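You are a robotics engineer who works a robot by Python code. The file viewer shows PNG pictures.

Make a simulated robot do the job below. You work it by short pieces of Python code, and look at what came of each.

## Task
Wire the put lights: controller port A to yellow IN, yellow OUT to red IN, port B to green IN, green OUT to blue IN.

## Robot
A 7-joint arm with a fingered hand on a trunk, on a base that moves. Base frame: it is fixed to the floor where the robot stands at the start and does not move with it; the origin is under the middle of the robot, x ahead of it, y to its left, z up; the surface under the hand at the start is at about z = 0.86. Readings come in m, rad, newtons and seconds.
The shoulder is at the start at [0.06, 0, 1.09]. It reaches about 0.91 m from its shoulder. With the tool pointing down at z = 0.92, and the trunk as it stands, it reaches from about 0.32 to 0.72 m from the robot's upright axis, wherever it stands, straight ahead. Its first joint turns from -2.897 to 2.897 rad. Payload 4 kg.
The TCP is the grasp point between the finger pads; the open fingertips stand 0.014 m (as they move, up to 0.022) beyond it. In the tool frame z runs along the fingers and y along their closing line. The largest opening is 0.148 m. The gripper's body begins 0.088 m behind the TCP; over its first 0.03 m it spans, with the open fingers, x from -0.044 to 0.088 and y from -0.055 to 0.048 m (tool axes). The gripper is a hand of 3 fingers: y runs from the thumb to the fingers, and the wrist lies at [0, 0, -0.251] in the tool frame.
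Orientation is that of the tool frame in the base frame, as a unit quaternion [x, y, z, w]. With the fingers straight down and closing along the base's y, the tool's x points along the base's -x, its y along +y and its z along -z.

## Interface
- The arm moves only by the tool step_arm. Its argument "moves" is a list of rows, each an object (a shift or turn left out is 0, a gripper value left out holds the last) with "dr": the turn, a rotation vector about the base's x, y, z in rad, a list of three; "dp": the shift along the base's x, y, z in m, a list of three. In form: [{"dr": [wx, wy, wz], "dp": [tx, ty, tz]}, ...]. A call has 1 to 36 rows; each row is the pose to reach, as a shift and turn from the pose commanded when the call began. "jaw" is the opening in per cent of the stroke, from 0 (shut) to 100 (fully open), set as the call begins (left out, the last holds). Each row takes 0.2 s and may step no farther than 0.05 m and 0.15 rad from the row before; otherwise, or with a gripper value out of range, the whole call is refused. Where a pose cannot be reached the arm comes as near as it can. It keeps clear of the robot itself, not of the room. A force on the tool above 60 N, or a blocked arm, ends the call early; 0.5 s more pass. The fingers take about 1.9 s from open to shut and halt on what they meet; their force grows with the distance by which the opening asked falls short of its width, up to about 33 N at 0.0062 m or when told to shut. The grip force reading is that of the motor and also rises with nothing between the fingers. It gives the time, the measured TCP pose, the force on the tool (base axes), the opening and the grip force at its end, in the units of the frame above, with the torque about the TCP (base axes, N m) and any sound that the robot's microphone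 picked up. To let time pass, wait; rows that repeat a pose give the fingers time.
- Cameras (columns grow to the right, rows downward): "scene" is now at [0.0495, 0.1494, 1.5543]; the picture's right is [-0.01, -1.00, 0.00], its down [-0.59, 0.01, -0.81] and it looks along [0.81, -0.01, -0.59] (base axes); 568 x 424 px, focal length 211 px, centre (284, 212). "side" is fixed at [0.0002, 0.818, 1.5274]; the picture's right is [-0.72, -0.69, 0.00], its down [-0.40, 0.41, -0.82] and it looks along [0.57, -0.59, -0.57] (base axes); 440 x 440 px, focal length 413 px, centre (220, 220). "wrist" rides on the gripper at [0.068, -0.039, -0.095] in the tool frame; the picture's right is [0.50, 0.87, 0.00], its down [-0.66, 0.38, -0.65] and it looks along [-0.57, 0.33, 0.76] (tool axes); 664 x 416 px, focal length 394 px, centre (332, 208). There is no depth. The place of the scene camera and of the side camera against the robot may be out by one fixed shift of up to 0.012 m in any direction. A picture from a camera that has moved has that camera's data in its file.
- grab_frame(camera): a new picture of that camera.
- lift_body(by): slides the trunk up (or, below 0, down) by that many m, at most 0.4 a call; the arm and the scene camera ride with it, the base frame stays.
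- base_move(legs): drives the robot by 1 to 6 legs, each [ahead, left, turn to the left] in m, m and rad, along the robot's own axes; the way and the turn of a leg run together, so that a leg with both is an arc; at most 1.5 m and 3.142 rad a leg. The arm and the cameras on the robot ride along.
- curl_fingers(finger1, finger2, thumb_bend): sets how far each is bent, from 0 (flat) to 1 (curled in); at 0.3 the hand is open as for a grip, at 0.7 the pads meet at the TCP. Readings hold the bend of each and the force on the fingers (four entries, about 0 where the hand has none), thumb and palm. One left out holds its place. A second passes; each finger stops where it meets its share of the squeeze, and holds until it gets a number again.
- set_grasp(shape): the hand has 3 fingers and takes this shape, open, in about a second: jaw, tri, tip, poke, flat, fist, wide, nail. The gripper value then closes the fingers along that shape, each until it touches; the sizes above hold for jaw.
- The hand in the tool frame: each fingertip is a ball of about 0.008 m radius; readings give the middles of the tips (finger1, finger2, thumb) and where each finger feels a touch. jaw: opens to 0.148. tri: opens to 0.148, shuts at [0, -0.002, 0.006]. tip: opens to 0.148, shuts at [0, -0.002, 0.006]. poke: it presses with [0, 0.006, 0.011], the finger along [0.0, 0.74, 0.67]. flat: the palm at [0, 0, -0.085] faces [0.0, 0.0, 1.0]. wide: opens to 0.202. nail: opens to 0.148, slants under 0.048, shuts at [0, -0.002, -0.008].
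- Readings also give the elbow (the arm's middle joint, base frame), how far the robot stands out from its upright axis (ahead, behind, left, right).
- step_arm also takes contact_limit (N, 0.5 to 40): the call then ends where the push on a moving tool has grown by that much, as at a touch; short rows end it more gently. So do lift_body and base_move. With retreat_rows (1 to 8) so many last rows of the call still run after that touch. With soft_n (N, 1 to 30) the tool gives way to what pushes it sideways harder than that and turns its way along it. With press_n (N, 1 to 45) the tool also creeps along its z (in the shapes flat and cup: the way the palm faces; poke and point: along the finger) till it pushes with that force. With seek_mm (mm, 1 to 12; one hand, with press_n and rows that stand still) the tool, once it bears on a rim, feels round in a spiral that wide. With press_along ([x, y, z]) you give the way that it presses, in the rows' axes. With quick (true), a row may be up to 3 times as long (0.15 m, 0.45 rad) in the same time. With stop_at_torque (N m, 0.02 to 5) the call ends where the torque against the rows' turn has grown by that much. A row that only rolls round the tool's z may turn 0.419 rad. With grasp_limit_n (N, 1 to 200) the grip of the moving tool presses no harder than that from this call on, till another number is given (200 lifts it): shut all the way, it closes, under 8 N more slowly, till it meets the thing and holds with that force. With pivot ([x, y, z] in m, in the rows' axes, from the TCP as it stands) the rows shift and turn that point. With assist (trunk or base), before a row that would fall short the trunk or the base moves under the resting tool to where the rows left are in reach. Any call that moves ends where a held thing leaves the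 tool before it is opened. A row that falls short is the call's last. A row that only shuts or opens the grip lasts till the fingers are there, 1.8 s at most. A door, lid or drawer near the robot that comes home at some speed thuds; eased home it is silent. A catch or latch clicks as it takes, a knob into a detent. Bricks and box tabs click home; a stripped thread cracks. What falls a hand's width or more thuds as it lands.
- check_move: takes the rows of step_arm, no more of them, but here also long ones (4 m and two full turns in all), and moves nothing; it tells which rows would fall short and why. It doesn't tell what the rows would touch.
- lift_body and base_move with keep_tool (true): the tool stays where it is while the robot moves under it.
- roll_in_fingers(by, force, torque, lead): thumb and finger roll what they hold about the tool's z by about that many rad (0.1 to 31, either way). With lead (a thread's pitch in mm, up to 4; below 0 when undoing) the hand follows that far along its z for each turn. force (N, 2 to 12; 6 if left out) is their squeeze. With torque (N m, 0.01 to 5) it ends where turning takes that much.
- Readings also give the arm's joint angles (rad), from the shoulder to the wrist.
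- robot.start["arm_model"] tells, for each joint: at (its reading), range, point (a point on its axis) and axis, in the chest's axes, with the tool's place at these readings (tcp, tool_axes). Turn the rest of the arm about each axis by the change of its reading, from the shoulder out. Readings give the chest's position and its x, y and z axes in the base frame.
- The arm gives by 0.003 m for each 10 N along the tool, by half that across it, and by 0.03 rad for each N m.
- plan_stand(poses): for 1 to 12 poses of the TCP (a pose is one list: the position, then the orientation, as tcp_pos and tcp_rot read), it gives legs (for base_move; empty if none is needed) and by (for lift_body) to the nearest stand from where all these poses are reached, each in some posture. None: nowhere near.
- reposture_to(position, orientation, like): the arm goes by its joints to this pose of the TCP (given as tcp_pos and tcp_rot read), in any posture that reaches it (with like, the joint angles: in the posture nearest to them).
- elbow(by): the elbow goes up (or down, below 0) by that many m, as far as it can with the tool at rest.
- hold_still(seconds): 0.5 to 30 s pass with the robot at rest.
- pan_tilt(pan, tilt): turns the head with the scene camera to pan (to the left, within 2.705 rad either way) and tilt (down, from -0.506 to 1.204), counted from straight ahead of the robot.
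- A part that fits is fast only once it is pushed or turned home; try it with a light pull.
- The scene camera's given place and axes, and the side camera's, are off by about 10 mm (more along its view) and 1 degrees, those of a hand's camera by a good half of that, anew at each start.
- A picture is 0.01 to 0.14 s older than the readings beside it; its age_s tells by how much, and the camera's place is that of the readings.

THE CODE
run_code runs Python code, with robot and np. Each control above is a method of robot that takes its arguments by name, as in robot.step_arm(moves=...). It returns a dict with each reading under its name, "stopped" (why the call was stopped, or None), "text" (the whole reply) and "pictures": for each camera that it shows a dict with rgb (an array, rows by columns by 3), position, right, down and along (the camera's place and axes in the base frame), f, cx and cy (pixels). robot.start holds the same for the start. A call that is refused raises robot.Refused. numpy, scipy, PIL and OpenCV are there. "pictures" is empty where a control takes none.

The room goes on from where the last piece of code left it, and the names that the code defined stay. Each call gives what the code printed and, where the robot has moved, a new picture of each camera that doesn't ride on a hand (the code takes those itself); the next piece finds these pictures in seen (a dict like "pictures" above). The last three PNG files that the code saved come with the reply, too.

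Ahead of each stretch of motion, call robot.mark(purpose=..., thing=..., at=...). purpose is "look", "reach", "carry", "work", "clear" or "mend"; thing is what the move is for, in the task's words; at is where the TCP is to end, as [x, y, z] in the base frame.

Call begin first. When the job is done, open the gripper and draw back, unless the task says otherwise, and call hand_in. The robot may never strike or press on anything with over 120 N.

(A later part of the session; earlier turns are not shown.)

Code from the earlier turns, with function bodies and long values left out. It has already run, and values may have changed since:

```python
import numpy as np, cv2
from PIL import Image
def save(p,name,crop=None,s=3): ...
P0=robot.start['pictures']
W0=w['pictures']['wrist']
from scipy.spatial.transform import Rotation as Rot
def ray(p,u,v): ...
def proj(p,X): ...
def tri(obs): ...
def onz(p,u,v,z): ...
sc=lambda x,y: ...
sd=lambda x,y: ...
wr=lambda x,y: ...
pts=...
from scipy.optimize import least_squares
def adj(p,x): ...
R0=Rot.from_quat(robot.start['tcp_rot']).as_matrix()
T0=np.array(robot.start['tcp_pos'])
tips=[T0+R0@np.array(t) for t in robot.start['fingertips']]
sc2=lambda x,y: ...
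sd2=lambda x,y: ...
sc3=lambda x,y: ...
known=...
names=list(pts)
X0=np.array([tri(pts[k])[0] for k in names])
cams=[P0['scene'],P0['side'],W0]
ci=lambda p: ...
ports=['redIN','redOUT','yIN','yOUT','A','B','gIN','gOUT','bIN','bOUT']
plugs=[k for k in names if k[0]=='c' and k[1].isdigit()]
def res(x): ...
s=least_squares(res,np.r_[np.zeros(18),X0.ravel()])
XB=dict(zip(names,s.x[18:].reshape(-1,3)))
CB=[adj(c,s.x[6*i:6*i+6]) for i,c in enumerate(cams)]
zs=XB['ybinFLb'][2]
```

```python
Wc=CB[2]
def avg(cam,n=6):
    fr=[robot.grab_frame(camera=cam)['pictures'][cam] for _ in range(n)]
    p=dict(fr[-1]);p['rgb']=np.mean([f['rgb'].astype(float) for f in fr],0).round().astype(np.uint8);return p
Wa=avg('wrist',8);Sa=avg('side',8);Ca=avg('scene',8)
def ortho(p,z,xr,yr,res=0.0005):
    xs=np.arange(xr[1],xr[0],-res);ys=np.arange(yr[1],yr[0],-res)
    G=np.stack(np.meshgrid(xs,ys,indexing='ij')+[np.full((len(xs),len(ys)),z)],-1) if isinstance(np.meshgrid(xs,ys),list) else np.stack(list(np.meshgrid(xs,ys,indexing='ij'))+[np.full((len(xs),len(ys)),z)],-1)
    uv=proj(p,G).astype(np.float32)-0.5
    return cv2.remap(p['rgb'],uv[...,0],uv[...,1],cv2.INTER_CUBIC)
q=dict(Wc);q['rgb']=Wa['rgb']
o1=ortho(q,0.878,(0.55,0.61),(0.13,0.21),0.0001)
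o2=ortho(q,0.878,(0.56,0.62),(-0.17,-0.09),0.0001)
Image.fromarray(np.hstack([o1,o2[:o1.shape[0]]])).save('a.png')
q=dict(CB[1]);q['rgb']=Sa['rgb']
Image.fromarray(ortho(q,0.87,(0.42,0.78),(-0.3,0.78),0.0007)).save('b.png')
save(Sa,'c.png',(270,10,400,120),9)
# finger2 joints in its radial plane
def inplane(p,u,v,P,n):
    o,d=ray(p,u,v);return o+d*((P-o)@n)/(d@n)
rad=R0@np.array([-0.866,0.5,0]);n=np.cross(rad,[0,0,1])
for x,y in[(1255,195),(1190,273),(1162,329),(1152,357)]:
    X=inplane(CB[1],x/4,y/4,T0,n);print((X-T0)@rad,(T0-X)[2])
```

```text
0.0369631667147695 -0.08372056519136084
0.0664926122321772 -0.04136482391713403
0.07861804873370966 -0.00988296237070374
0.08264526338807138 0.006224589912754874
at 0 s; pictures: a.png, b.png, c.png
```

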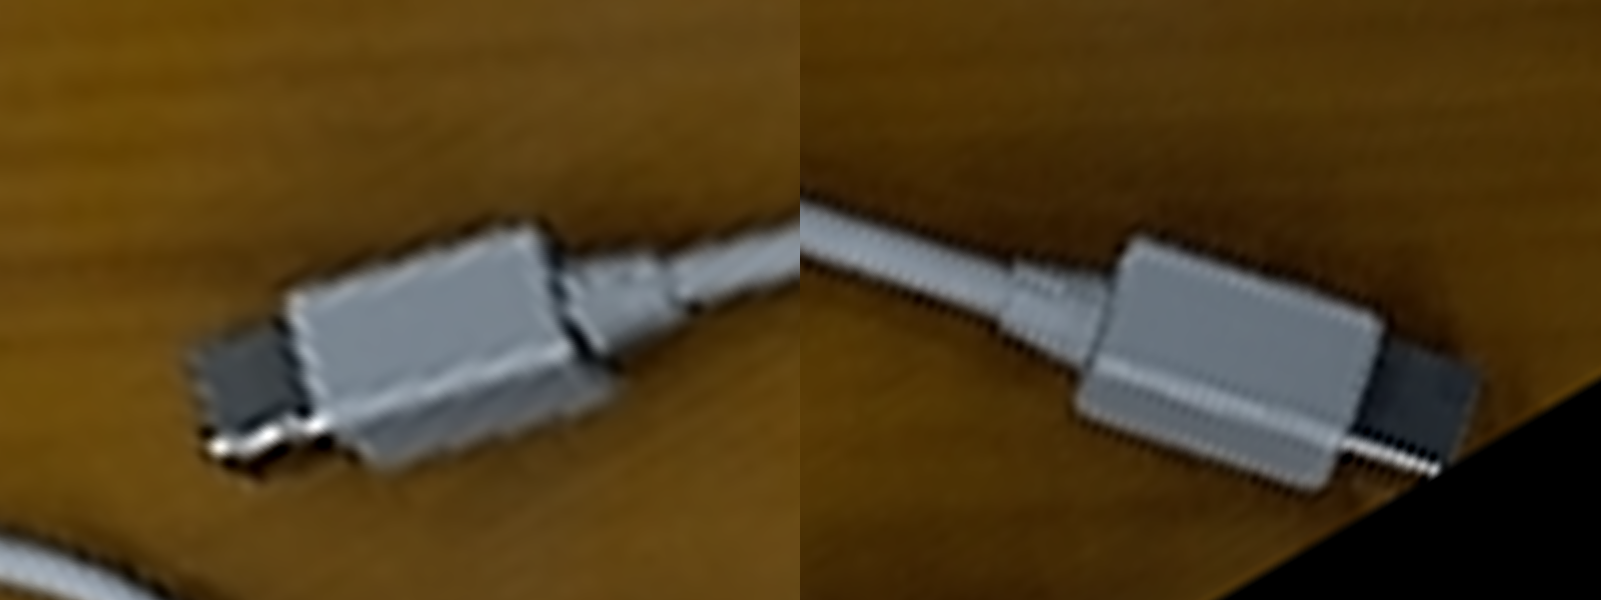

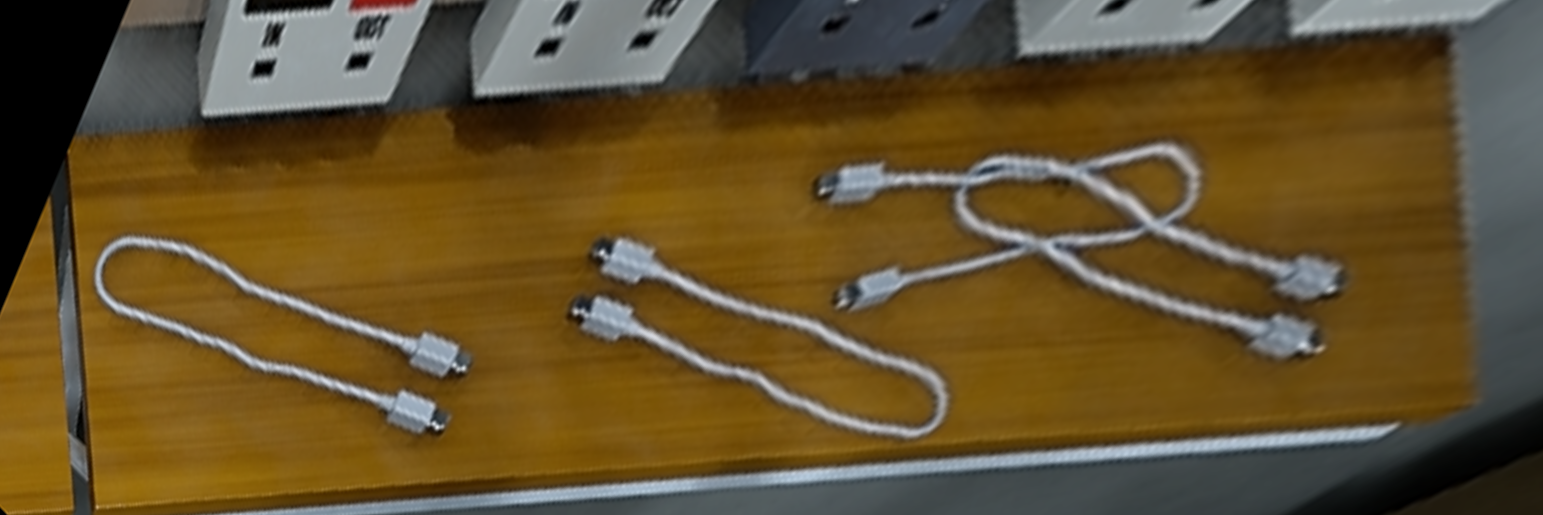

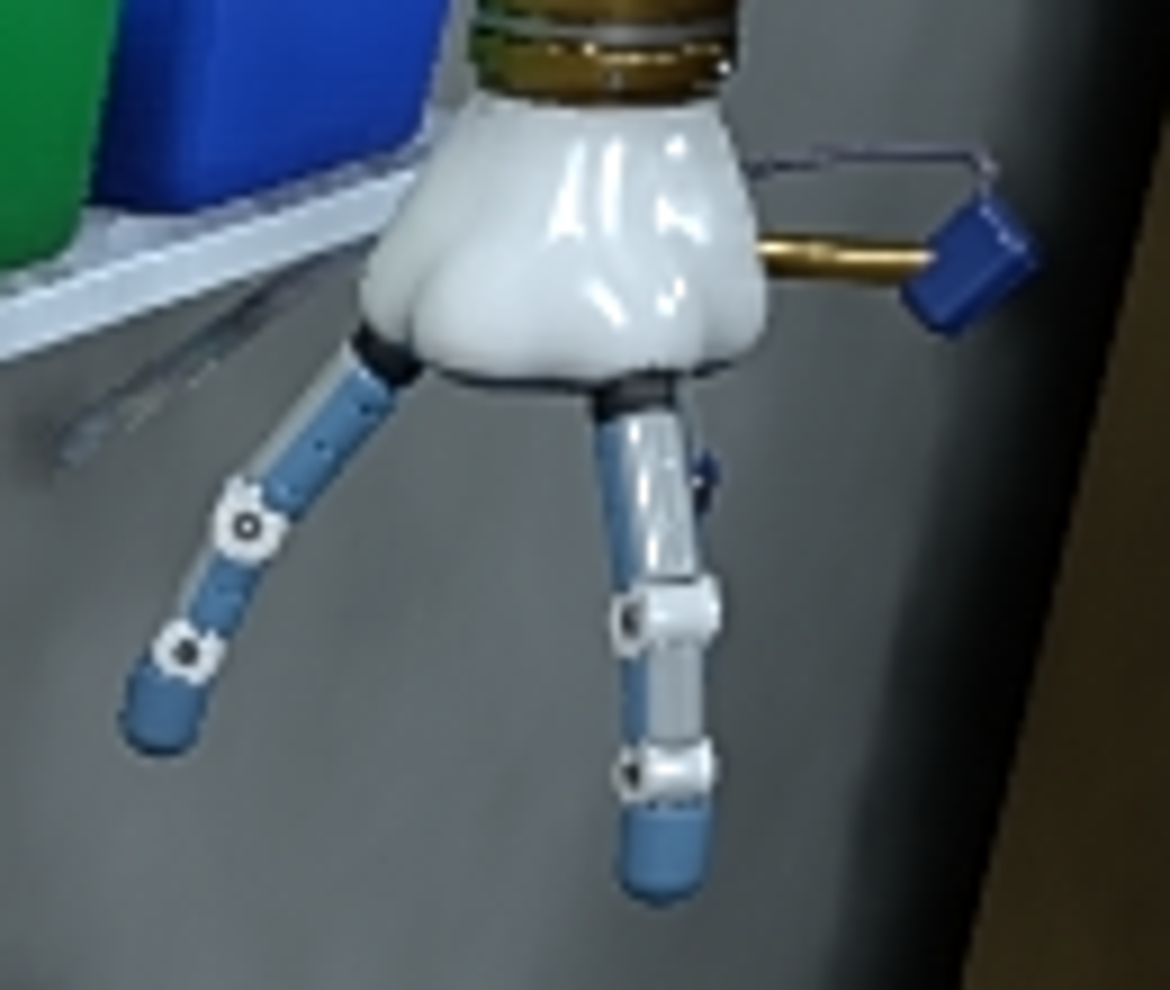

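```python
AM=robot.start['arm_model'];q0=np.array(AM['at']);AP=np.array(AM['point']);AA=np.array(AM['axis']);AA/=np.linalg.norm(AA,axis=1)[:,None];QR=np.array(AM['range'])
def fk(q):
    R=np.eye(3);t=np.zeros(3);js=[]
    for i in range(7):
        js.append(R@AP[i]+t)
        Ri=Rot.from_rotvec(AA[i]*(q[i]-q0[i])).as_matrix()
        t=t+R@(AP[i]-Ri@AP[i]);R=R@Ri
    return R@np.array(AM['tcp'])+t,R@np.array(AM['tool_axes']).T,js
def ik(P,R,chest,qi,w=0.02):
    def r(q):
        p,Rq,_=fk(q);return np.r_[(p+chest-P)*10,Rot.from_matrix(Rq@R.T).as_rotvec()*3,w*(q-qi)]
    s=least_squares(r,np.clip(qi,QR[:,0]+1e-3,QR[:,1]-1e-3),bounds=(QR[:,0],QR[:,1]));return s.x,np.linalg.norm(s.fun[:6])
TH=np.radians(53)
def Rgrip(h,th=None):
    th=TH if th is None else th
    d=np.array([np.cos(h),np.sin(h),0]);u=np.array([0,0,1.])
    z=d*np.sin(th)-u*np.cos(th);y=-d*np.cos(th)-u*np.sin(th)
    return np.stack([np.cross(y,z),y,z],1)
def slerp(Ra,Rb,s): return Rot.from_rotvec(Rot.from_matrix(Rb@Ra.T).as_rotvec()*s).as_matrix()@Ra
def simpath(poses,chest,q):
    out=[]
    for (Pa,Ra),(Pb,Rb) in zip(poses[:-1],poses[1:]):
        for s in np.linspace(0,1,9)[1:]:
            q,e=ik(Pa+(Pb-Pa)*s,slerp(Ra,Rb,s),chest,q)
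        out.append((q,e));print(np.round(q,2),round(e,3),'elbow',fk(q)[2][3]+chest)
    return q
HN=np.radians(4.3)
A_=np.array
seq=[(T0,R0),(A_([.5975,.342,.88]),Rgrip(np.radians(65))),(XB['A']-[.02,0,0],Rgrip(HN)),(A_([.557,.357,.88]),Rgrip(np.radians(68))),(XB['yIN']-[.02,0,0],Rgrip(HN))]
for dz in(0,-0.15):
    print(dz);simpath(seq,A_([0,0,1.088+dz]),q0)
print(Rot.from_matrix(seq[1][1]@R0.T).as_rotvec())
```

```text
0
[ 0.1   0.96  0.6   1.73 -1.49 -0.26 -2.58] 0.001 elbow [ 0.3527 -0.0088  1.258 ]
[-1.07  0.8  -0.68  1.79  0.45 -0.13 -2.93] 0.0 elbow [0.2052 0.2192 1.3013]
[-0.29  0.81  0.12  1.84 -1.26 -0.58 -2.57] 0.0 elbow [0.3154 0.0806 1.2953]
[-1.33  1.15 -0.93  1.27  0.21  0.32 -2.29] 0.0 elbow [0.1641 0.2998 1.2058]
-0.15
[ 0.5   1.44  1.71  1.71 -1.53  0.77 -3.  ] 0.016 elbow [ 0.3694 -0.1285  0.9874]
[ 0.31  1.14  1.62  1.68 -2.04  1.36 -1.73] 0.0 elbow [ 0.3613 -0.0593  1.0807]
[ 0.5   1.47  1.75  1.81 -1.58  0.8  -2.95] 0.0 elbow [ 0.3701 -0.1298  0.9789]
[-0.26  1.23  1.54  1.14 -2.15  1.45 -1.8 ] 0.0 elbow [0.3572 0.1183 1.0489]
[-0.2709 -1.2219  2.4507]
at 0 s; pictures: none, as the robot has not moved
```

```python
MV=np.array([[-0.5,np.sqrt(3)/2,0],[-np.sqrt(3)/2,-0.5,0],[0,0,1]]).T   # columns: V axes in the tool frame
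def Rtool(h,th=None): return Rgrip(h,th)@MV.T
rad=np.radians
seq=[(T0,R0),(A_([.5975,.342,.88]),Rtool(rad(65))),(XB['A']-[.02,0,0],Rtool(HN)),(A_([.557,.357,.88]),Rtool(rad(68))),(XB['yIN']-[.02,0,0],Rtool(HN))]
for dz in(0,-0.12,-0.22):
    print(dz);q=simpath(seq,A_([0,0,1.088+dz]),q0)
print(Rot.from_matrix(seq[1][1]@R0.T).as_rotvec())
seq2=[(XB['yIN']-[.1,0.44-0.6,0],Rtool(HN)),(A_([.532,.476,.88]),Rtool(rad(-110))),(XB['redIN']-[.02,0,0],Rtool(HN)),(A_([.491,.493,.88]),Rtool(rad(-110))),(XB['yOUT']-[.02,0,0],Rtool(HN))]
for y in(0.5,0.6,0.7):
    print(y);qq=ik(*seq2[0],A_([0,y,0.9]),A_([0,0.3,0,1.6,0,0.6,0.96]))[0];print(qq);simpath(seq2,A_([0,y,0.9]),qq)
def rows_to(poses,P,R,ds=0.04,da=0.13):
    rows=[];Pa,Ra=P,R
    for Pb,Rb in poses:
        n=int(max(1,np.ceil(np.linalg.norm(Pb-Pa)/ds-1e-9),np.ceil(np.linalg.norm(Rot.from_matrix(Rb@Ra.T).as_rotvec())/da-1e-9)))
        for s in np.arange(1,n+1)/n:
            rows.append({'dp':(Pa+(Pb-Pa)*s-P).tolist(),'dr':Rot.from_matrix(slerp(Ra,Rb,s)@R.T).as_rotvec().tolist()})
        Pa,Ra=Pb,Rb
    return rows
r=robot.check_move(moves=rows_to([(A_([.56,.28,.96]),seq[1][1]),seq[1]],T0,R0));print(r)
```

```text
0
[-0.1   0.88  0.33  1.73  1.74  0.44 -1.47] 0.001 elbow [0.3382 0.0389 1.2771]
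[-1.17  0.87 -0.83  1.79  2.86  0.12 -1.07] 0.0 elbow [0.1919 0.2405 1.2864]
[-0.85  0.91 -0.61  1.84  2.04  1.   -1.28] 0.0 elbow [0.2632 0.2004 1.2701]
[-1.24  1.06 -0.72  1.27  2.82 -0.33 -0.86] 0.0 elbow [0.1833 0.2823 1.2283]
-0.12
[-0.15  0.61  0.25  1.73  1.35  0.5  -0.92] 0.0 elbow [0.2785 0.0423 1.2233]
[-1.06  0.55 -0.66  1.72  2.52 -0.17 -0.97] 0.0 elbow [0.1773 0.1641 1.24  ]
[-0.59  0.55 -0.26  1.83  1.62  0.72 -1.04] 0.0 elbow [0.2374 0.1073 1.2358]
[-0.96  0.78 -0.22  1.18  2.32 -0.64 -0.76] 0.0 elbow [0.2161 0.2109 1.1819]
-0.22
[ 0.15  0.54  0.68  1.62  0.67  0.47 -0.26] 0.0 elbow [ 0.2575 -0.0071  1.1431]
[-1.25  0.52 -0.97  1.56  0.13  0.4   1.42] 0.0 elbow [0.1465 0.1656 1.1504]
[ 0.09  0.45  0.62  1.73  0.86  0.49 -0.41] 0.0 elbow [0.2331 0.0054 1.1591]
[-1.29  0.91 -1.06  0.97  0.3   0.77  1.65] 0.0 elbow [0.1679 0.2571 1.0601]
[ 0.963   0.3036 -1.3682]
0.5
[ 0.0269 -0.0453  0.3051  2.1772 -1.0186  0.1798  2.1926]
[-0.75  0.89 -0.85  1.24 -0.23  1.6   3.  ] 0.0 elbow [0.2811 0.6685 1.0933]
[-0.66  0.16 -0.41  1.95 -0.64  0.16  1.84] 0.001 elbow [0.138  0.5415 1.227 ]
[-0.94  0.86 -1.    1.43 -0.16  1.55  3.  ] 0.0 elbow [0.2431 0.6969 1.1057]
[-0.61  0.42 -1.17  1.87 -1.64 -0.7   2.7 ] 0.0 elbow [0.2034 0.5594 1.201 ]
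0.6
[-0.4534 -0.0897 -0.4643  2.2164  0.4667  0.0943  0.4994]
[-0.43  0.73 -0.51  1.36  2.61 -1.49 -0.05] 0.0 elbow [0.2917 0.6874 1.131 ]
[-0.9   0.18 -0.98  2.    1.13  0.22 -0.03] 0.002 elbow [0.1338 0.6448 1.2275]
[-0.9   1.52 -1.88  1.55  0.66  1.52  2.18] 0.0 elbow [0.295  0.8417 0.9299]
[-0.06  0.42 -0.77  1.7   1.38  0.78 -0.49] 0.0 elbow [0.2229 0.5843 1.1965]
0.7
[ 0.1365 -0.024  -0.2124  2.1564  1.2087  0.3551 -0.4091]
[ 0.07  0.66  0.    1.37  2.26 -1.5   0.01] 0.0 elbow [0.2955 0.684  1.1428]
[ 1.36  0.41  1.34  1.96  2.34 -0.21 -1.68] 0.001 elbow [0.1248 0.5698 1.206 ]
[ 0.49  0.63  0.66  1.58  2.01 -1.7   0.24] 0.0 elbow [0.2661 0.6141 1.1547]
[ 1.47  1.08  1.57  1.44  2.17 -0.71 -2.23] 0.0 elbow [0.1253 0.4077 1.0582]
{'stopped': None, 'text': 'every row is in reach\nfingertips at the last pose, as now bent (base frame): [[0.62, 0.391, 0.942], [0.653, 0.294, 0.844], [0.524, 0.354, 0.844]]', 'every row is in reach': '', 'fingertips at the last pose, as now bent (base frame)': [[0.62, 0.391, 0.942], [0.653, 0.294, 0.844], [0.524, 0.354, 0.844]], 'pictures': {}}
at 0 s; pictures: scene, side
```

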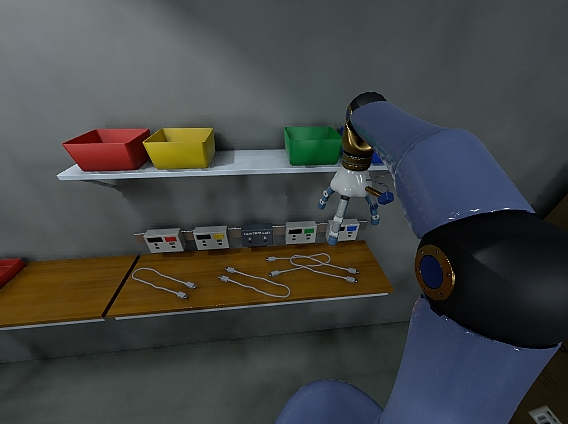

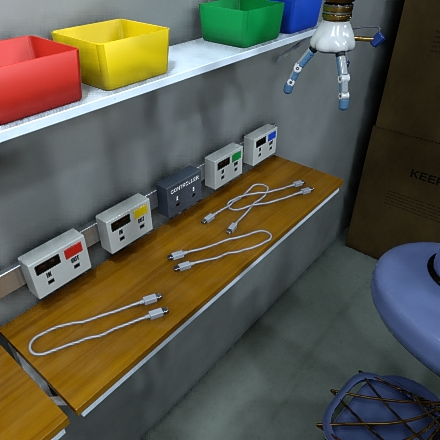

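```python
LOG=[];ST={'r':robot.start}
def pose(r=None):
    r=r or ST['r'];return np.array(r['tcp_pos'],float),Rot.from_quat(r['tcp_rot']).as_matrix()
def show(r,full=False):
    ST['r']=r
    if full: print(r['text']);return
    print({k:r.get(k) for k in('stopped','clock','tcp_pos','wrist_force','wrist_torque','bend','finger forces','joint angles')})
    ex=[k for k in r if k not in robot.start and k!='pictures']
    if ex: print({k:r[k] for k in ex})
def snap(tag,n=4):
    p=avg('wrist',n);P,R=pose();p.update(tag=tag,P=P,R=R,tips=np.array(ST['r']['fingertips']));LOG.append(p);return p
def go(poses,ds=0.04,da=0.13,**kw):
    P,R=pose();r=robot.step_arm(moves=rows_to(poses,P,R,ds,da),**kw);show(r);return r
w=dict(Wa);w.update(tag='start',P=T0,R=R0,tips=np.array(robot.start['fingertips']));LOG.append(w)
robot.mark(purpose='reach',thing='plug of the cable for port A',at=[0.597,0.338,0.875])
r=robot.base_move(legs=[[0,0.25,0]]);show(r,True)
snap('base1')
P,R=pose()
tgt=(A_([0.48,0.25,1.27]),Rtool(rad(65)))
print(robot.check_move(moves=rows_to([tgt],P,R))['text'])
save(LOG[-1],'a.png',None,2)
```

```text
clock: 2.2
tcp_pos: [0.4683, 0.237, 1.2158]
tcp_rot: [0.0, 1.0, 0.0, 0.0]
wrist_force: [-0.4, -0.4, -0.1]
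wrist_torque: [0.02, 0.02, 0.02]
finger_gap: 0.1477
finger_force: 0.0
shape: jaw
bend: [0.3, 0.3, 0.3]
finger forces: [0.0, 0.0, 0.0, 0.1, 0.1, 0.1]
fingertips: [[0.0712, 0.0416, 0.0064], [-0.071, 0.0405, 0.0061], [0.0004, -0.0814, 0.0067]]
joint angles: [0.016, 0.148, -0.002, 1.381, 0.0, 1.611, -1.588]
elbow: [0.1457, 0.2422, 1.417]
trunk travel left (down, up): [-0.525, 0.065]
robot x, y, heading: [0.002, 0.2428, 0.005]
stands out: [0.55, 0.285, 0.328, 0.296]
chest position: [0.0003, 0.2437, 1.0893]
chest axes: [[1.0, 0.0005, 0.0], [-0.0005, 1.0, 0.0007], [0.0, -0.0007, 1.0]]
head pan, tilt: [-0.014, 0.628]
every row is in reach
fingertips at the last pose, as now bent (base frame): [[0.502, 0.3, 1.332], [0.535, 0.203, 1.234], [0.407, 0.262, 1.234]]
at 2 s; pictures: scene, side, a.png
```

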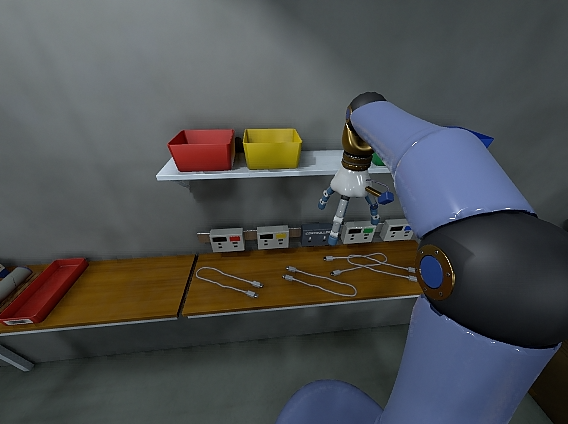

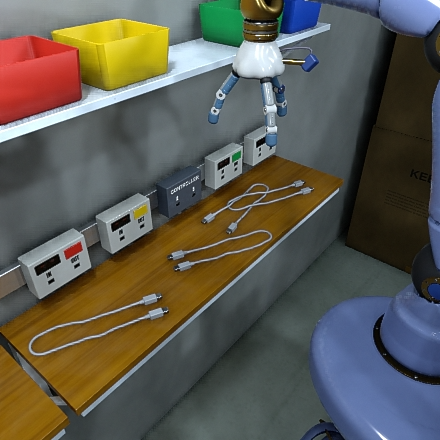

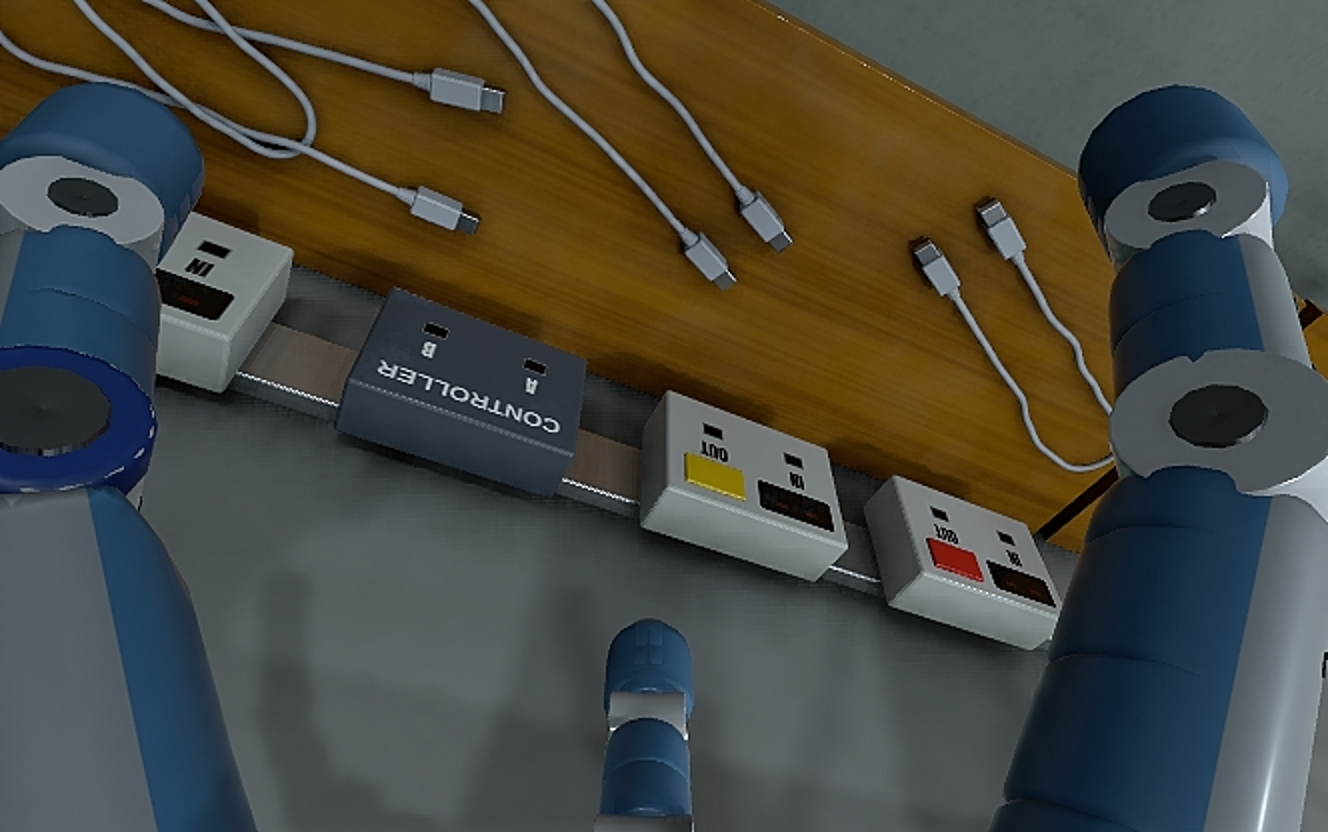

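```python
r=go([tgt],jaw=19)
print(r['fingertips'],r['finger_gap'])
snap('high')
r=robot.lift_body(by=-0.29);show(r,True)
snap('low')
save(LOG[-2],'a.png',None,2);save(LOG[-1],'b.png',None,2)
Sb=avg('side',6);save(Sb,'c.png',(170,130,370,300),6)
```

```text
{'stopped': None, 'clock': 5.5, 'tcp_pos': [0.4793, 0.2495, 1.2711], 'wrist_force': [0.4, 1.0, -1.3], 'wrist_torque': [-0.01, 0.02, 0.03], 'bend': [0.62, 0.62, 0.62], 'finger forces': [0.0, 0.0, 0.1, 0.0, 0.0, 0.1], 'joint angles': [0.295, 0.051, -0.199, 1.639, 0.934, 1.548, -0.651]}
{"joints allow a turn about the tool's z of": [3.665, -2.269]}
[[0.0189, 0.0108, 0.0055], [-0.0191, 0.0115, 0.0061], [0.0001, -0.0232, 0.0054]] 0.029
clock: 9.5
tcp_pos: [0.4791, 0.2505, 0.9812]
tcp_rot: [0.604, 0.66, 0.426, -0.136]
wrist_force: [-0.2, -0.4, 0.8]
wrist_torque: [0.02, -0.04, 0.0]
finger_gap: 0.029
finger_force: 0.1
shape: jaw
bend: [0.62, 0.62, 0.62]
finger forces: [0.0, 0.1, 0.1, 0.1, 0.0, 0.1]
fingertips: [[0.0189, 0.0108, 0.0055], [-0.0191, 0.0115, 0.0061], [0.0001, -0.0232, 0.0054]]
joint angles: [0.3, 0.051, -0.192, 1.642, 0.934, 1.546, -0.654]
elbow: [0.1101, 0.2202, 1.1359]
trunk travel left (down, up): [-0.235, 0.355]
robot x, y, heading: [0.002, 0.2425, 0.005]
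stands out: [0.516, 0.285, 0.329, 0.296]
chest position: [0.0009, 0.2439, 0.8023]
chest axes: [[1.0, 0.0006, 0.0], [-0.0006, 1.0, 0.0], [0.0, 0.0, 1.0]]
head pan, tilt: [-0.014, 0.628]
at 10 s; pictures: scene, side, a.png, b.png, c.png
```

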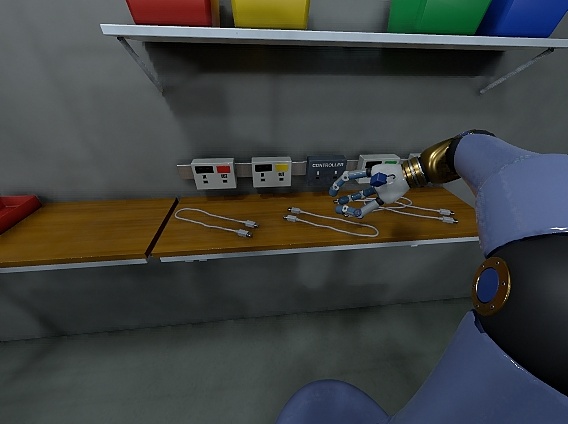

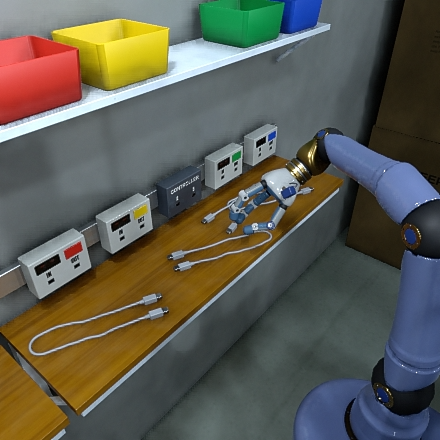

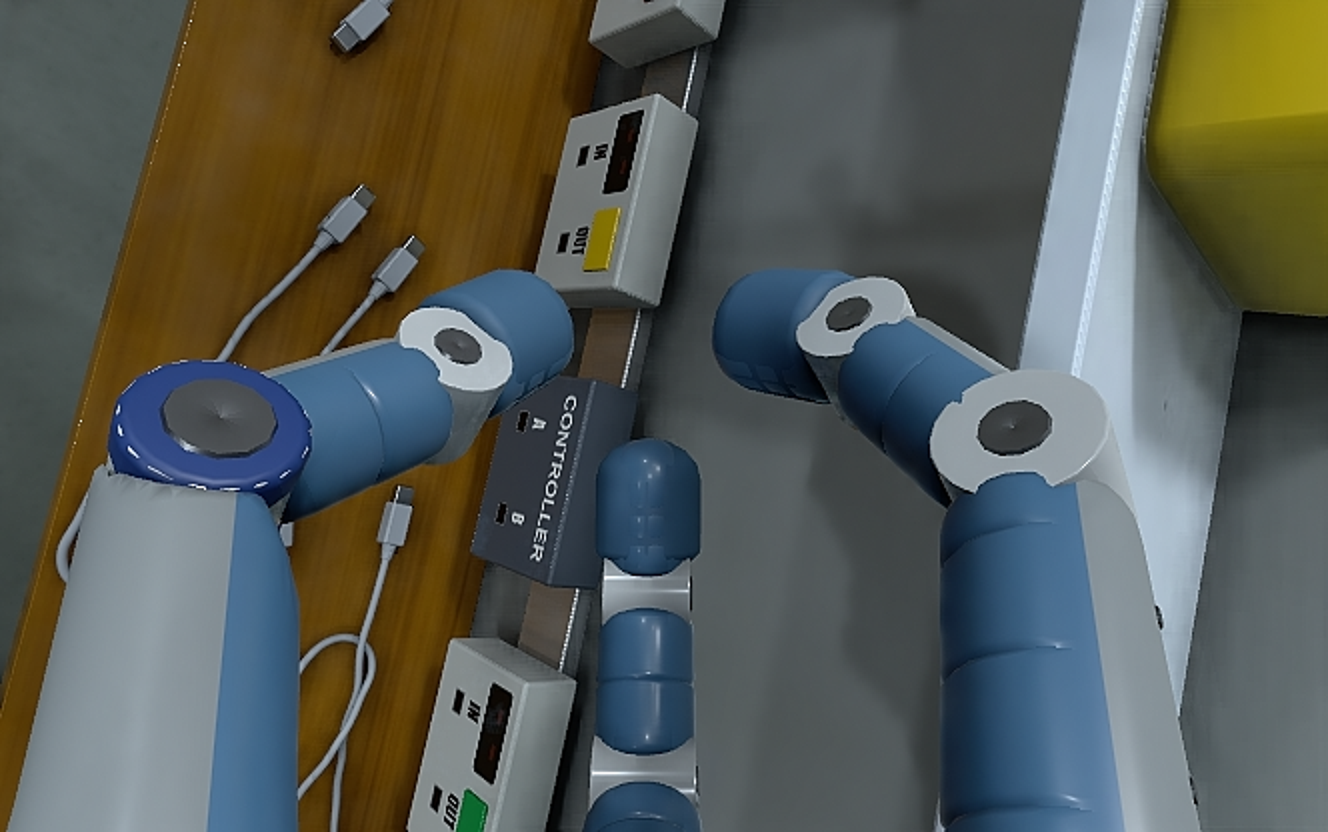

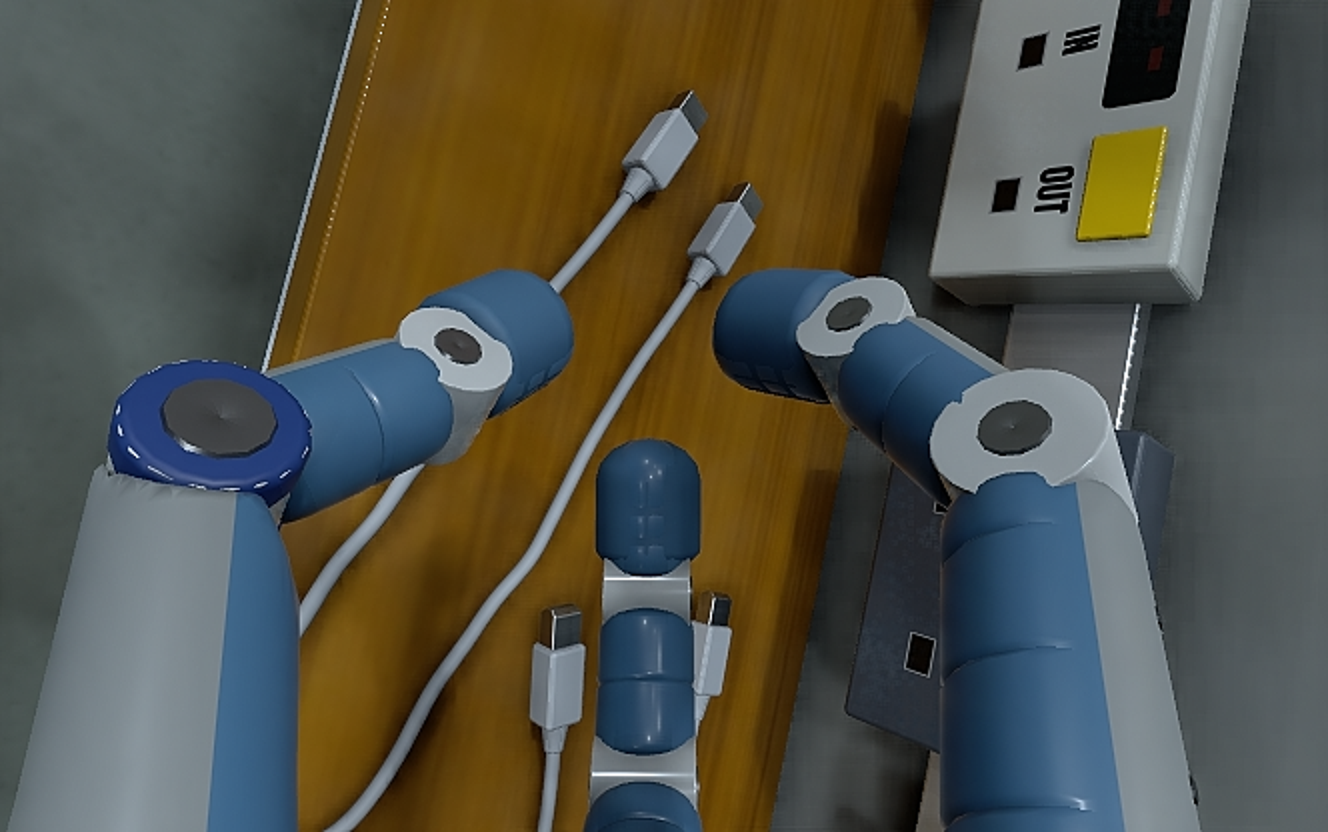

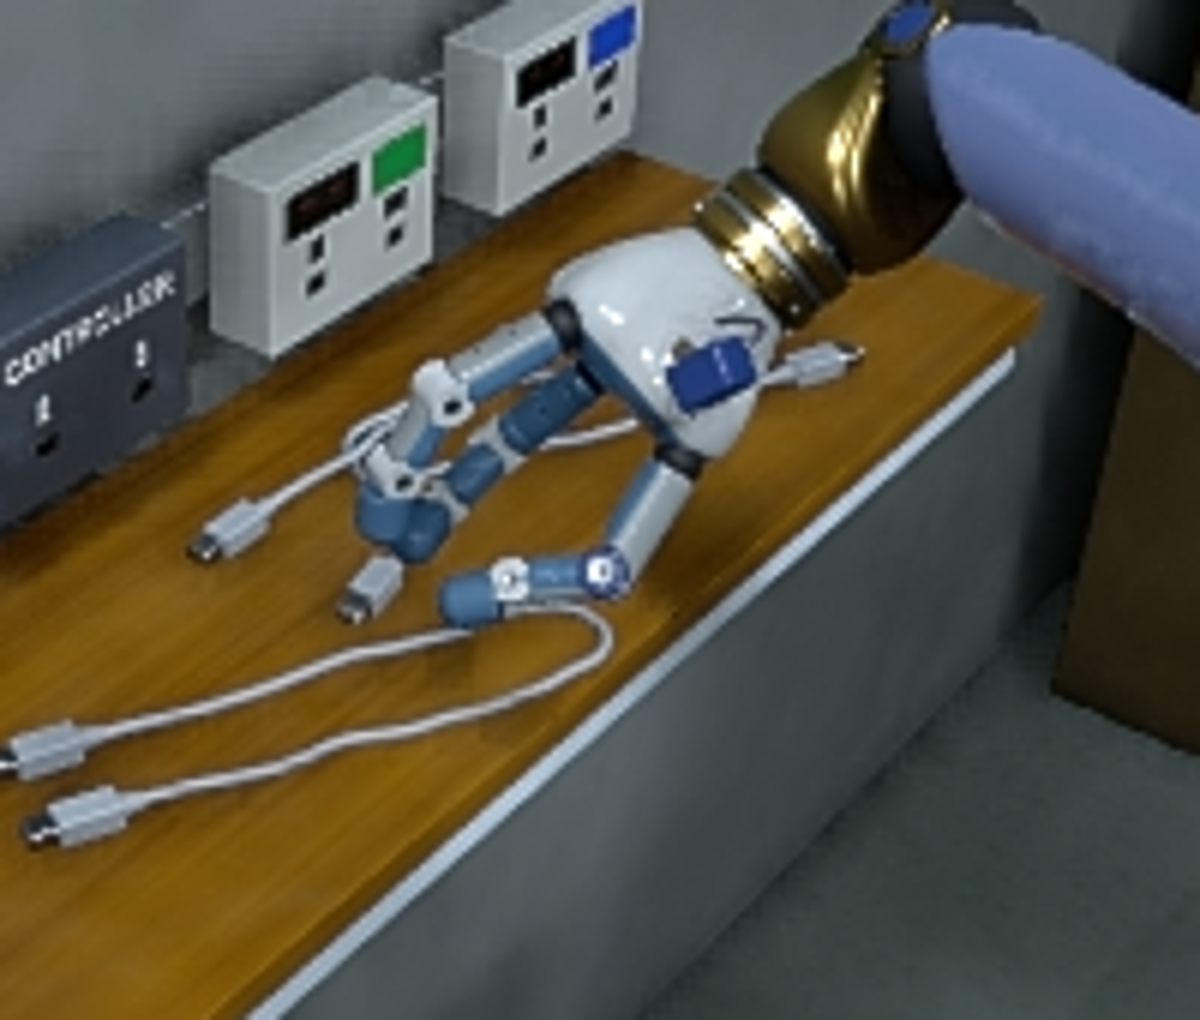

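```python
from scipy import ndimage as ndi
def camaxes(p): return np.stack([p['right'],p['down'],p['along']],1)
# nominal mount in the tool frame
Rn=Rot.from_matrix(R0.T@camaxes(W0)).as_matrix();tn=R0.T@(W0['position']-T0)
for p in LOG:
    Rr=Rot.from_matrix(camaxes(p)).as_matrix()@Rn.T
    print(p['tag'],Rot.from_matrix(Rr@p['R'].T).as_rotvec(),p['R'].T@(p['position']-p['P']))
def cam(p,x,e=None):
    R=Rot.from_matrix(camaxes(p)).as_matrix()@Rn.T;P=p['P']
    if e is not None: P=P+e[:3];R=Rot.from_rotvec(e[3:6]).as_matrix()@R
    Rc=R@Rot.from_rotvec(x[3:6]).as_matrix()@Rn
    return dict(position=P+R@(tn+x[:3]),right=Rc[:,0],down=Rc[:,1],along=Rc[:,2],f=p['f']*(1+(x[6] if len(x)>6 else 0)),cx=p['cx'],cy=p['cy'],rgb=p['rgb'])
def blob(p,u,v,r=9):
    g=p['rgb'].astype(float).mean(2);u=int(u);v=int(v)
    x0=max(u-r,0);y0=max(v-r,0);w=g[y0:v+r+1,x0:u+r+1]
    w=ndi.zoom(w,4,order=1,grid_mode=True,mode='nearest')
    c=w[(v-y0)*4-3:(v-y0)*4+7,(u-x0)*4-3:(u-x0)*4+7];lo=np.median(c);hi=np.percentile(w,75)
    m=w<(lo+hi)/2;L,_=ndi.label(ndi.binary_opening(m,iterations=2));l=L[(v-y0)*4+2,(u-x0)*4+2]
    ys,xs=np.nonzero(ndi.binary_fill_holes(L==l))
    return x0+(xs.mean()+.5)/4,y0+(ys.mean()+.5)/4,len(xs)/16
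clicks={0:{'yIN':(1053,576),'yOUT':(991,554),'A':(855,506),'B':(781,480),'gIN':(619,422),'gOUT':(528,390),'bIN':(328,319),'bOUT':(216,279)},
1:{'redIN':(1006,538),'redOUT':(939,513),'yIN':(793,460),'yOUT':(713,431),'A':(535,367),'B':(435,330),'gIN':(212,249)},
2:{'yIN':(583,155),'yOUT':(563,242),'A':(523,420),'B':(501,513),'gIN':(458,701),'gOUT':(436,797)},
3:{'yIN':(1032,50),'yOUT':(1005,195),'B':(920,655)}}
OBS=[]
for i,c in clicks.items():
    for k,(u,v) in c.items():
        b=blob(LOG[i],u/2,v/2,13 if i==3 else 9);OBS.append((i,k,b[0],b[1]));print(i,k,np.round(b,1),u/2,v/2)
```

```text
start [-0.  0.  0.] [ 0.0679 -0.0386 -0.0966]
base1 [-0.0017 -0.0006  0.0009] [ 0.067  -0.039  -0.0956]
high [-0.0006  0.0003  0.0012] [ 0.0684 -0.0367 -0.0964]
low [-0.0016  0.0014  0.0025] [ 0.0682 -0.0387 -0.0963]
0 yIN [526.7 288.5  25.6] 526.5 288.0
0 yOUT [495.8 277.5  28.1] 495.5 277.0
0 A [428.  253.4  23.2] 427.5 253.0
0 B [390.9 240.2  26. ] 390.5 240.0
0 gIN [309.6 211.4  45.1] 309.5 211.0
0 gOUT [264.5 195.4  51.6] 264.0 195.0
0 bIN [164.2 159.8  63.3] 164.0 159.5
0 bOUT [108.2 139.9  71. ] 108.0 139.5
1 redIN [503.1 269.3  27.5] 503.0 269.0
1 redOUT [469.8 257.2  29.9] 469.5 256.5
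1 yIN [396.7 230.4  37.4] 396.5 230.0
1 yOUT [356.5 215.8  41.2] 356.5 215.5
1 A [267.5 183.3  36.5] 267.5 183.5
1 B [218.  165.3  41.7] 217.5 165.0
1 gIN [107.1 124.8  72.7] 106.0 124.5
2 yIN [291.6  78.   36.6] 291.5 77.5
2 yOUT [281.7 121.5  37.2] 281.5 121.0
2 A [261.3 210.6  28. ] 261.5 210.0
2 B [250.8 256.8  28.8] 250.5 256.5
2 gIN [229.3 350.9  42.7] 229.0 350.5
2 gOUT [218.2 399.4  44.8] 218.0 398.5
3 yIN [516.3  25.9 171.9] 516.0 25.0
3 yOUT [502.9  97.7 182.9] 502.5 97.5
3 B [460.1 327.1 179.7] 460.0 327.5
at 10 s; pictures: none, as the robot has not moved
```

```python
def setsrc(p,a):
    # blend of the TCP reading (a=0) and the pose implied by the picture's own data (a=1)
    if 'P_' not in p: p['P_']=p['P'].copy()
    R=Rot.from_matrix(camaxes(p)).as_matrix()@Rn.T
    p['P']=(1-a)*p['P_']+a*(p['position']-R@tn)
tn=np.mean([p['R'].T@(p['position']-p.get('P_',p['P'])) for p in LOG],0);print(tn)
def portxyz(y):
    # y: [x at y=.25, yaw, z, s_0..s_9]
    n=A_([np.cos(y[1]),np.sin(y[1]),0]);t=A_([-n[1],n[0],0])
    return {k:A_([y[0],.25,y[2]])+t*s for k,s in zip(ports,y[3:13])}
Y0=np.r_[.676,.075,.945,[XB[k][1]-.25 for k in ports]]
def runBA(sp=0.0005,sr=0.001,extra=None):
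    N=len(LOG)
    def f(x):
        X=portxyz(x[7:20]);E=x[20:20+6*N].reshape(N,6);C=[cam(LOG[i],x[:7],E[i]) for i in range(N)]
        r=[(proj(C[i],X[k])-[u,v])/0.35 for i,k,u,v in OBS]
        r+=[x[:3]/0.006,x[3:6]/0.01,x[6:7]/0.002,(E[:,:3]/sp).ravel(),(E[:,3:]/sr).ravel()]
        return np.concatenate(r)
    s=least_squares(f,np.r_[np.zeros(7),Y0,np.zeros(6*N)],x_scale=0.001)
    cov=np.linalg.inv(s.jac.T@s.jac)
    return s,np.sqrt(np.diag(cov))
for a in(0,1,.5):
    for p in LOG:setsrc(p,a)
    s,sd_=runBA();print(a,round(s.cost,1),s.x[:7],s.x[7:10]);print('  sd',sd_[:10]);print(s.x[20:].reshape(-1,6))
PX=portxyz(s.x[7:20]);print(PX,np.diff(s.x[10:20]))
save(LOG[3],'a.png',(290,30,410,160),9);save(LOG[3],'b.png',(470,0,590,140),8)
```

```text
[ 0.0679 -0.0382 -0.0962]
0 2.3 [ 0.0035  0.0007  0.0022  0.0039 -0.0001  0.0008 -0.0002] [0.6849 0.078  0.9342]
  sd [0.0036 0.0016 0.0049 0.0022 0.0023 0.0031 0.0019 0.0036 0.0037 0.0049]
[[-0.0001 -0.0001 -0.     -0.0004  0.0001  0.0004]
 [ 0.      0.      0.      0.0004 -0.0001 -0.0002]
 [-0.0002  0.0003 -0.      0.0005  0.0003  0.    ]
 [ 0.0002 -0.0003  0.     -0.0005 -0.0001 -0.0001]]
1 6.2 [ 0.004   0.0026  0.0021  0.0047 -0.0011  0.0053 -0.0005] [0.686  0.0746 0.9343]
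  sd [0.0036 0.0016 0.0049 0.0022 0.0023 0.0031 0.0019 0.0036 0.0037 0.0049]
[[-0.0002 -0.0003 -0.0001 -0.0006  0.0003  0.0004]
 [ 0.0001  0.0002  0.0003  0.0006 -0.0003  0.0001]
 [-0.0004  0.0003 -0.0004  0.0007  0.0008 -0.0001]
 [ 0.0005 -0.0003  0.0002 -0.0005 -0.0003 -0.0003]]
0.5 3.7 [ 0.0037  0.0016  0.0021  0.0043 -0.0006  0.003  -0.0004] [0.6854 0.0763 0.9343]
  sd [0.0036 0.0016 0.0049 0.0022 0.0023 0.0031 0.0019 0.0036 0.0037 0.0049]
[[-0.0001 -0.0002 -0.0001 -0.0005  0.0002  0.0004]
 [ 0.0001  0.0001  0.0002  0.0005 -0.0002 -0.0001]
 [-0.0003  0.0003 -0.0002  0.0006  0.0005 -0.    ]
 [ 0.0003 -0.0003  0.0001 -0.0005 -0.0002 -0.0002]]
{'redIN': array([0.6562, 0.6327, 0.9343]), 'redOUT': array([0.6607, 0.5731, 0.9343]), 'yIN': array([0.6698, 0.4537, 0.9343]), 'yOUT': array([0.6744, 0.3938, 0.9343]), 'A': array([0.6836, 0.274 , 0.9343]), 'B': array([0.6882, 0.2139, 0.9343]), 'gIN': array([0.6973, 0.0942, 0.9343]), 'gOUT': array([0.7019, 0.0345, 0.9343]), 'bIN': array([ 0.7111, -0.0856,  0.9343]), 'bOUT': array([ 0.7157, -0.1457,  0.9343])} [-0.0598 -0.1197 -0.0601 -0.1202 -0.0603 -0.12   -0.0599 -0.1204 -0.0602]
at 10 s; pictures: a.png, b.png
```

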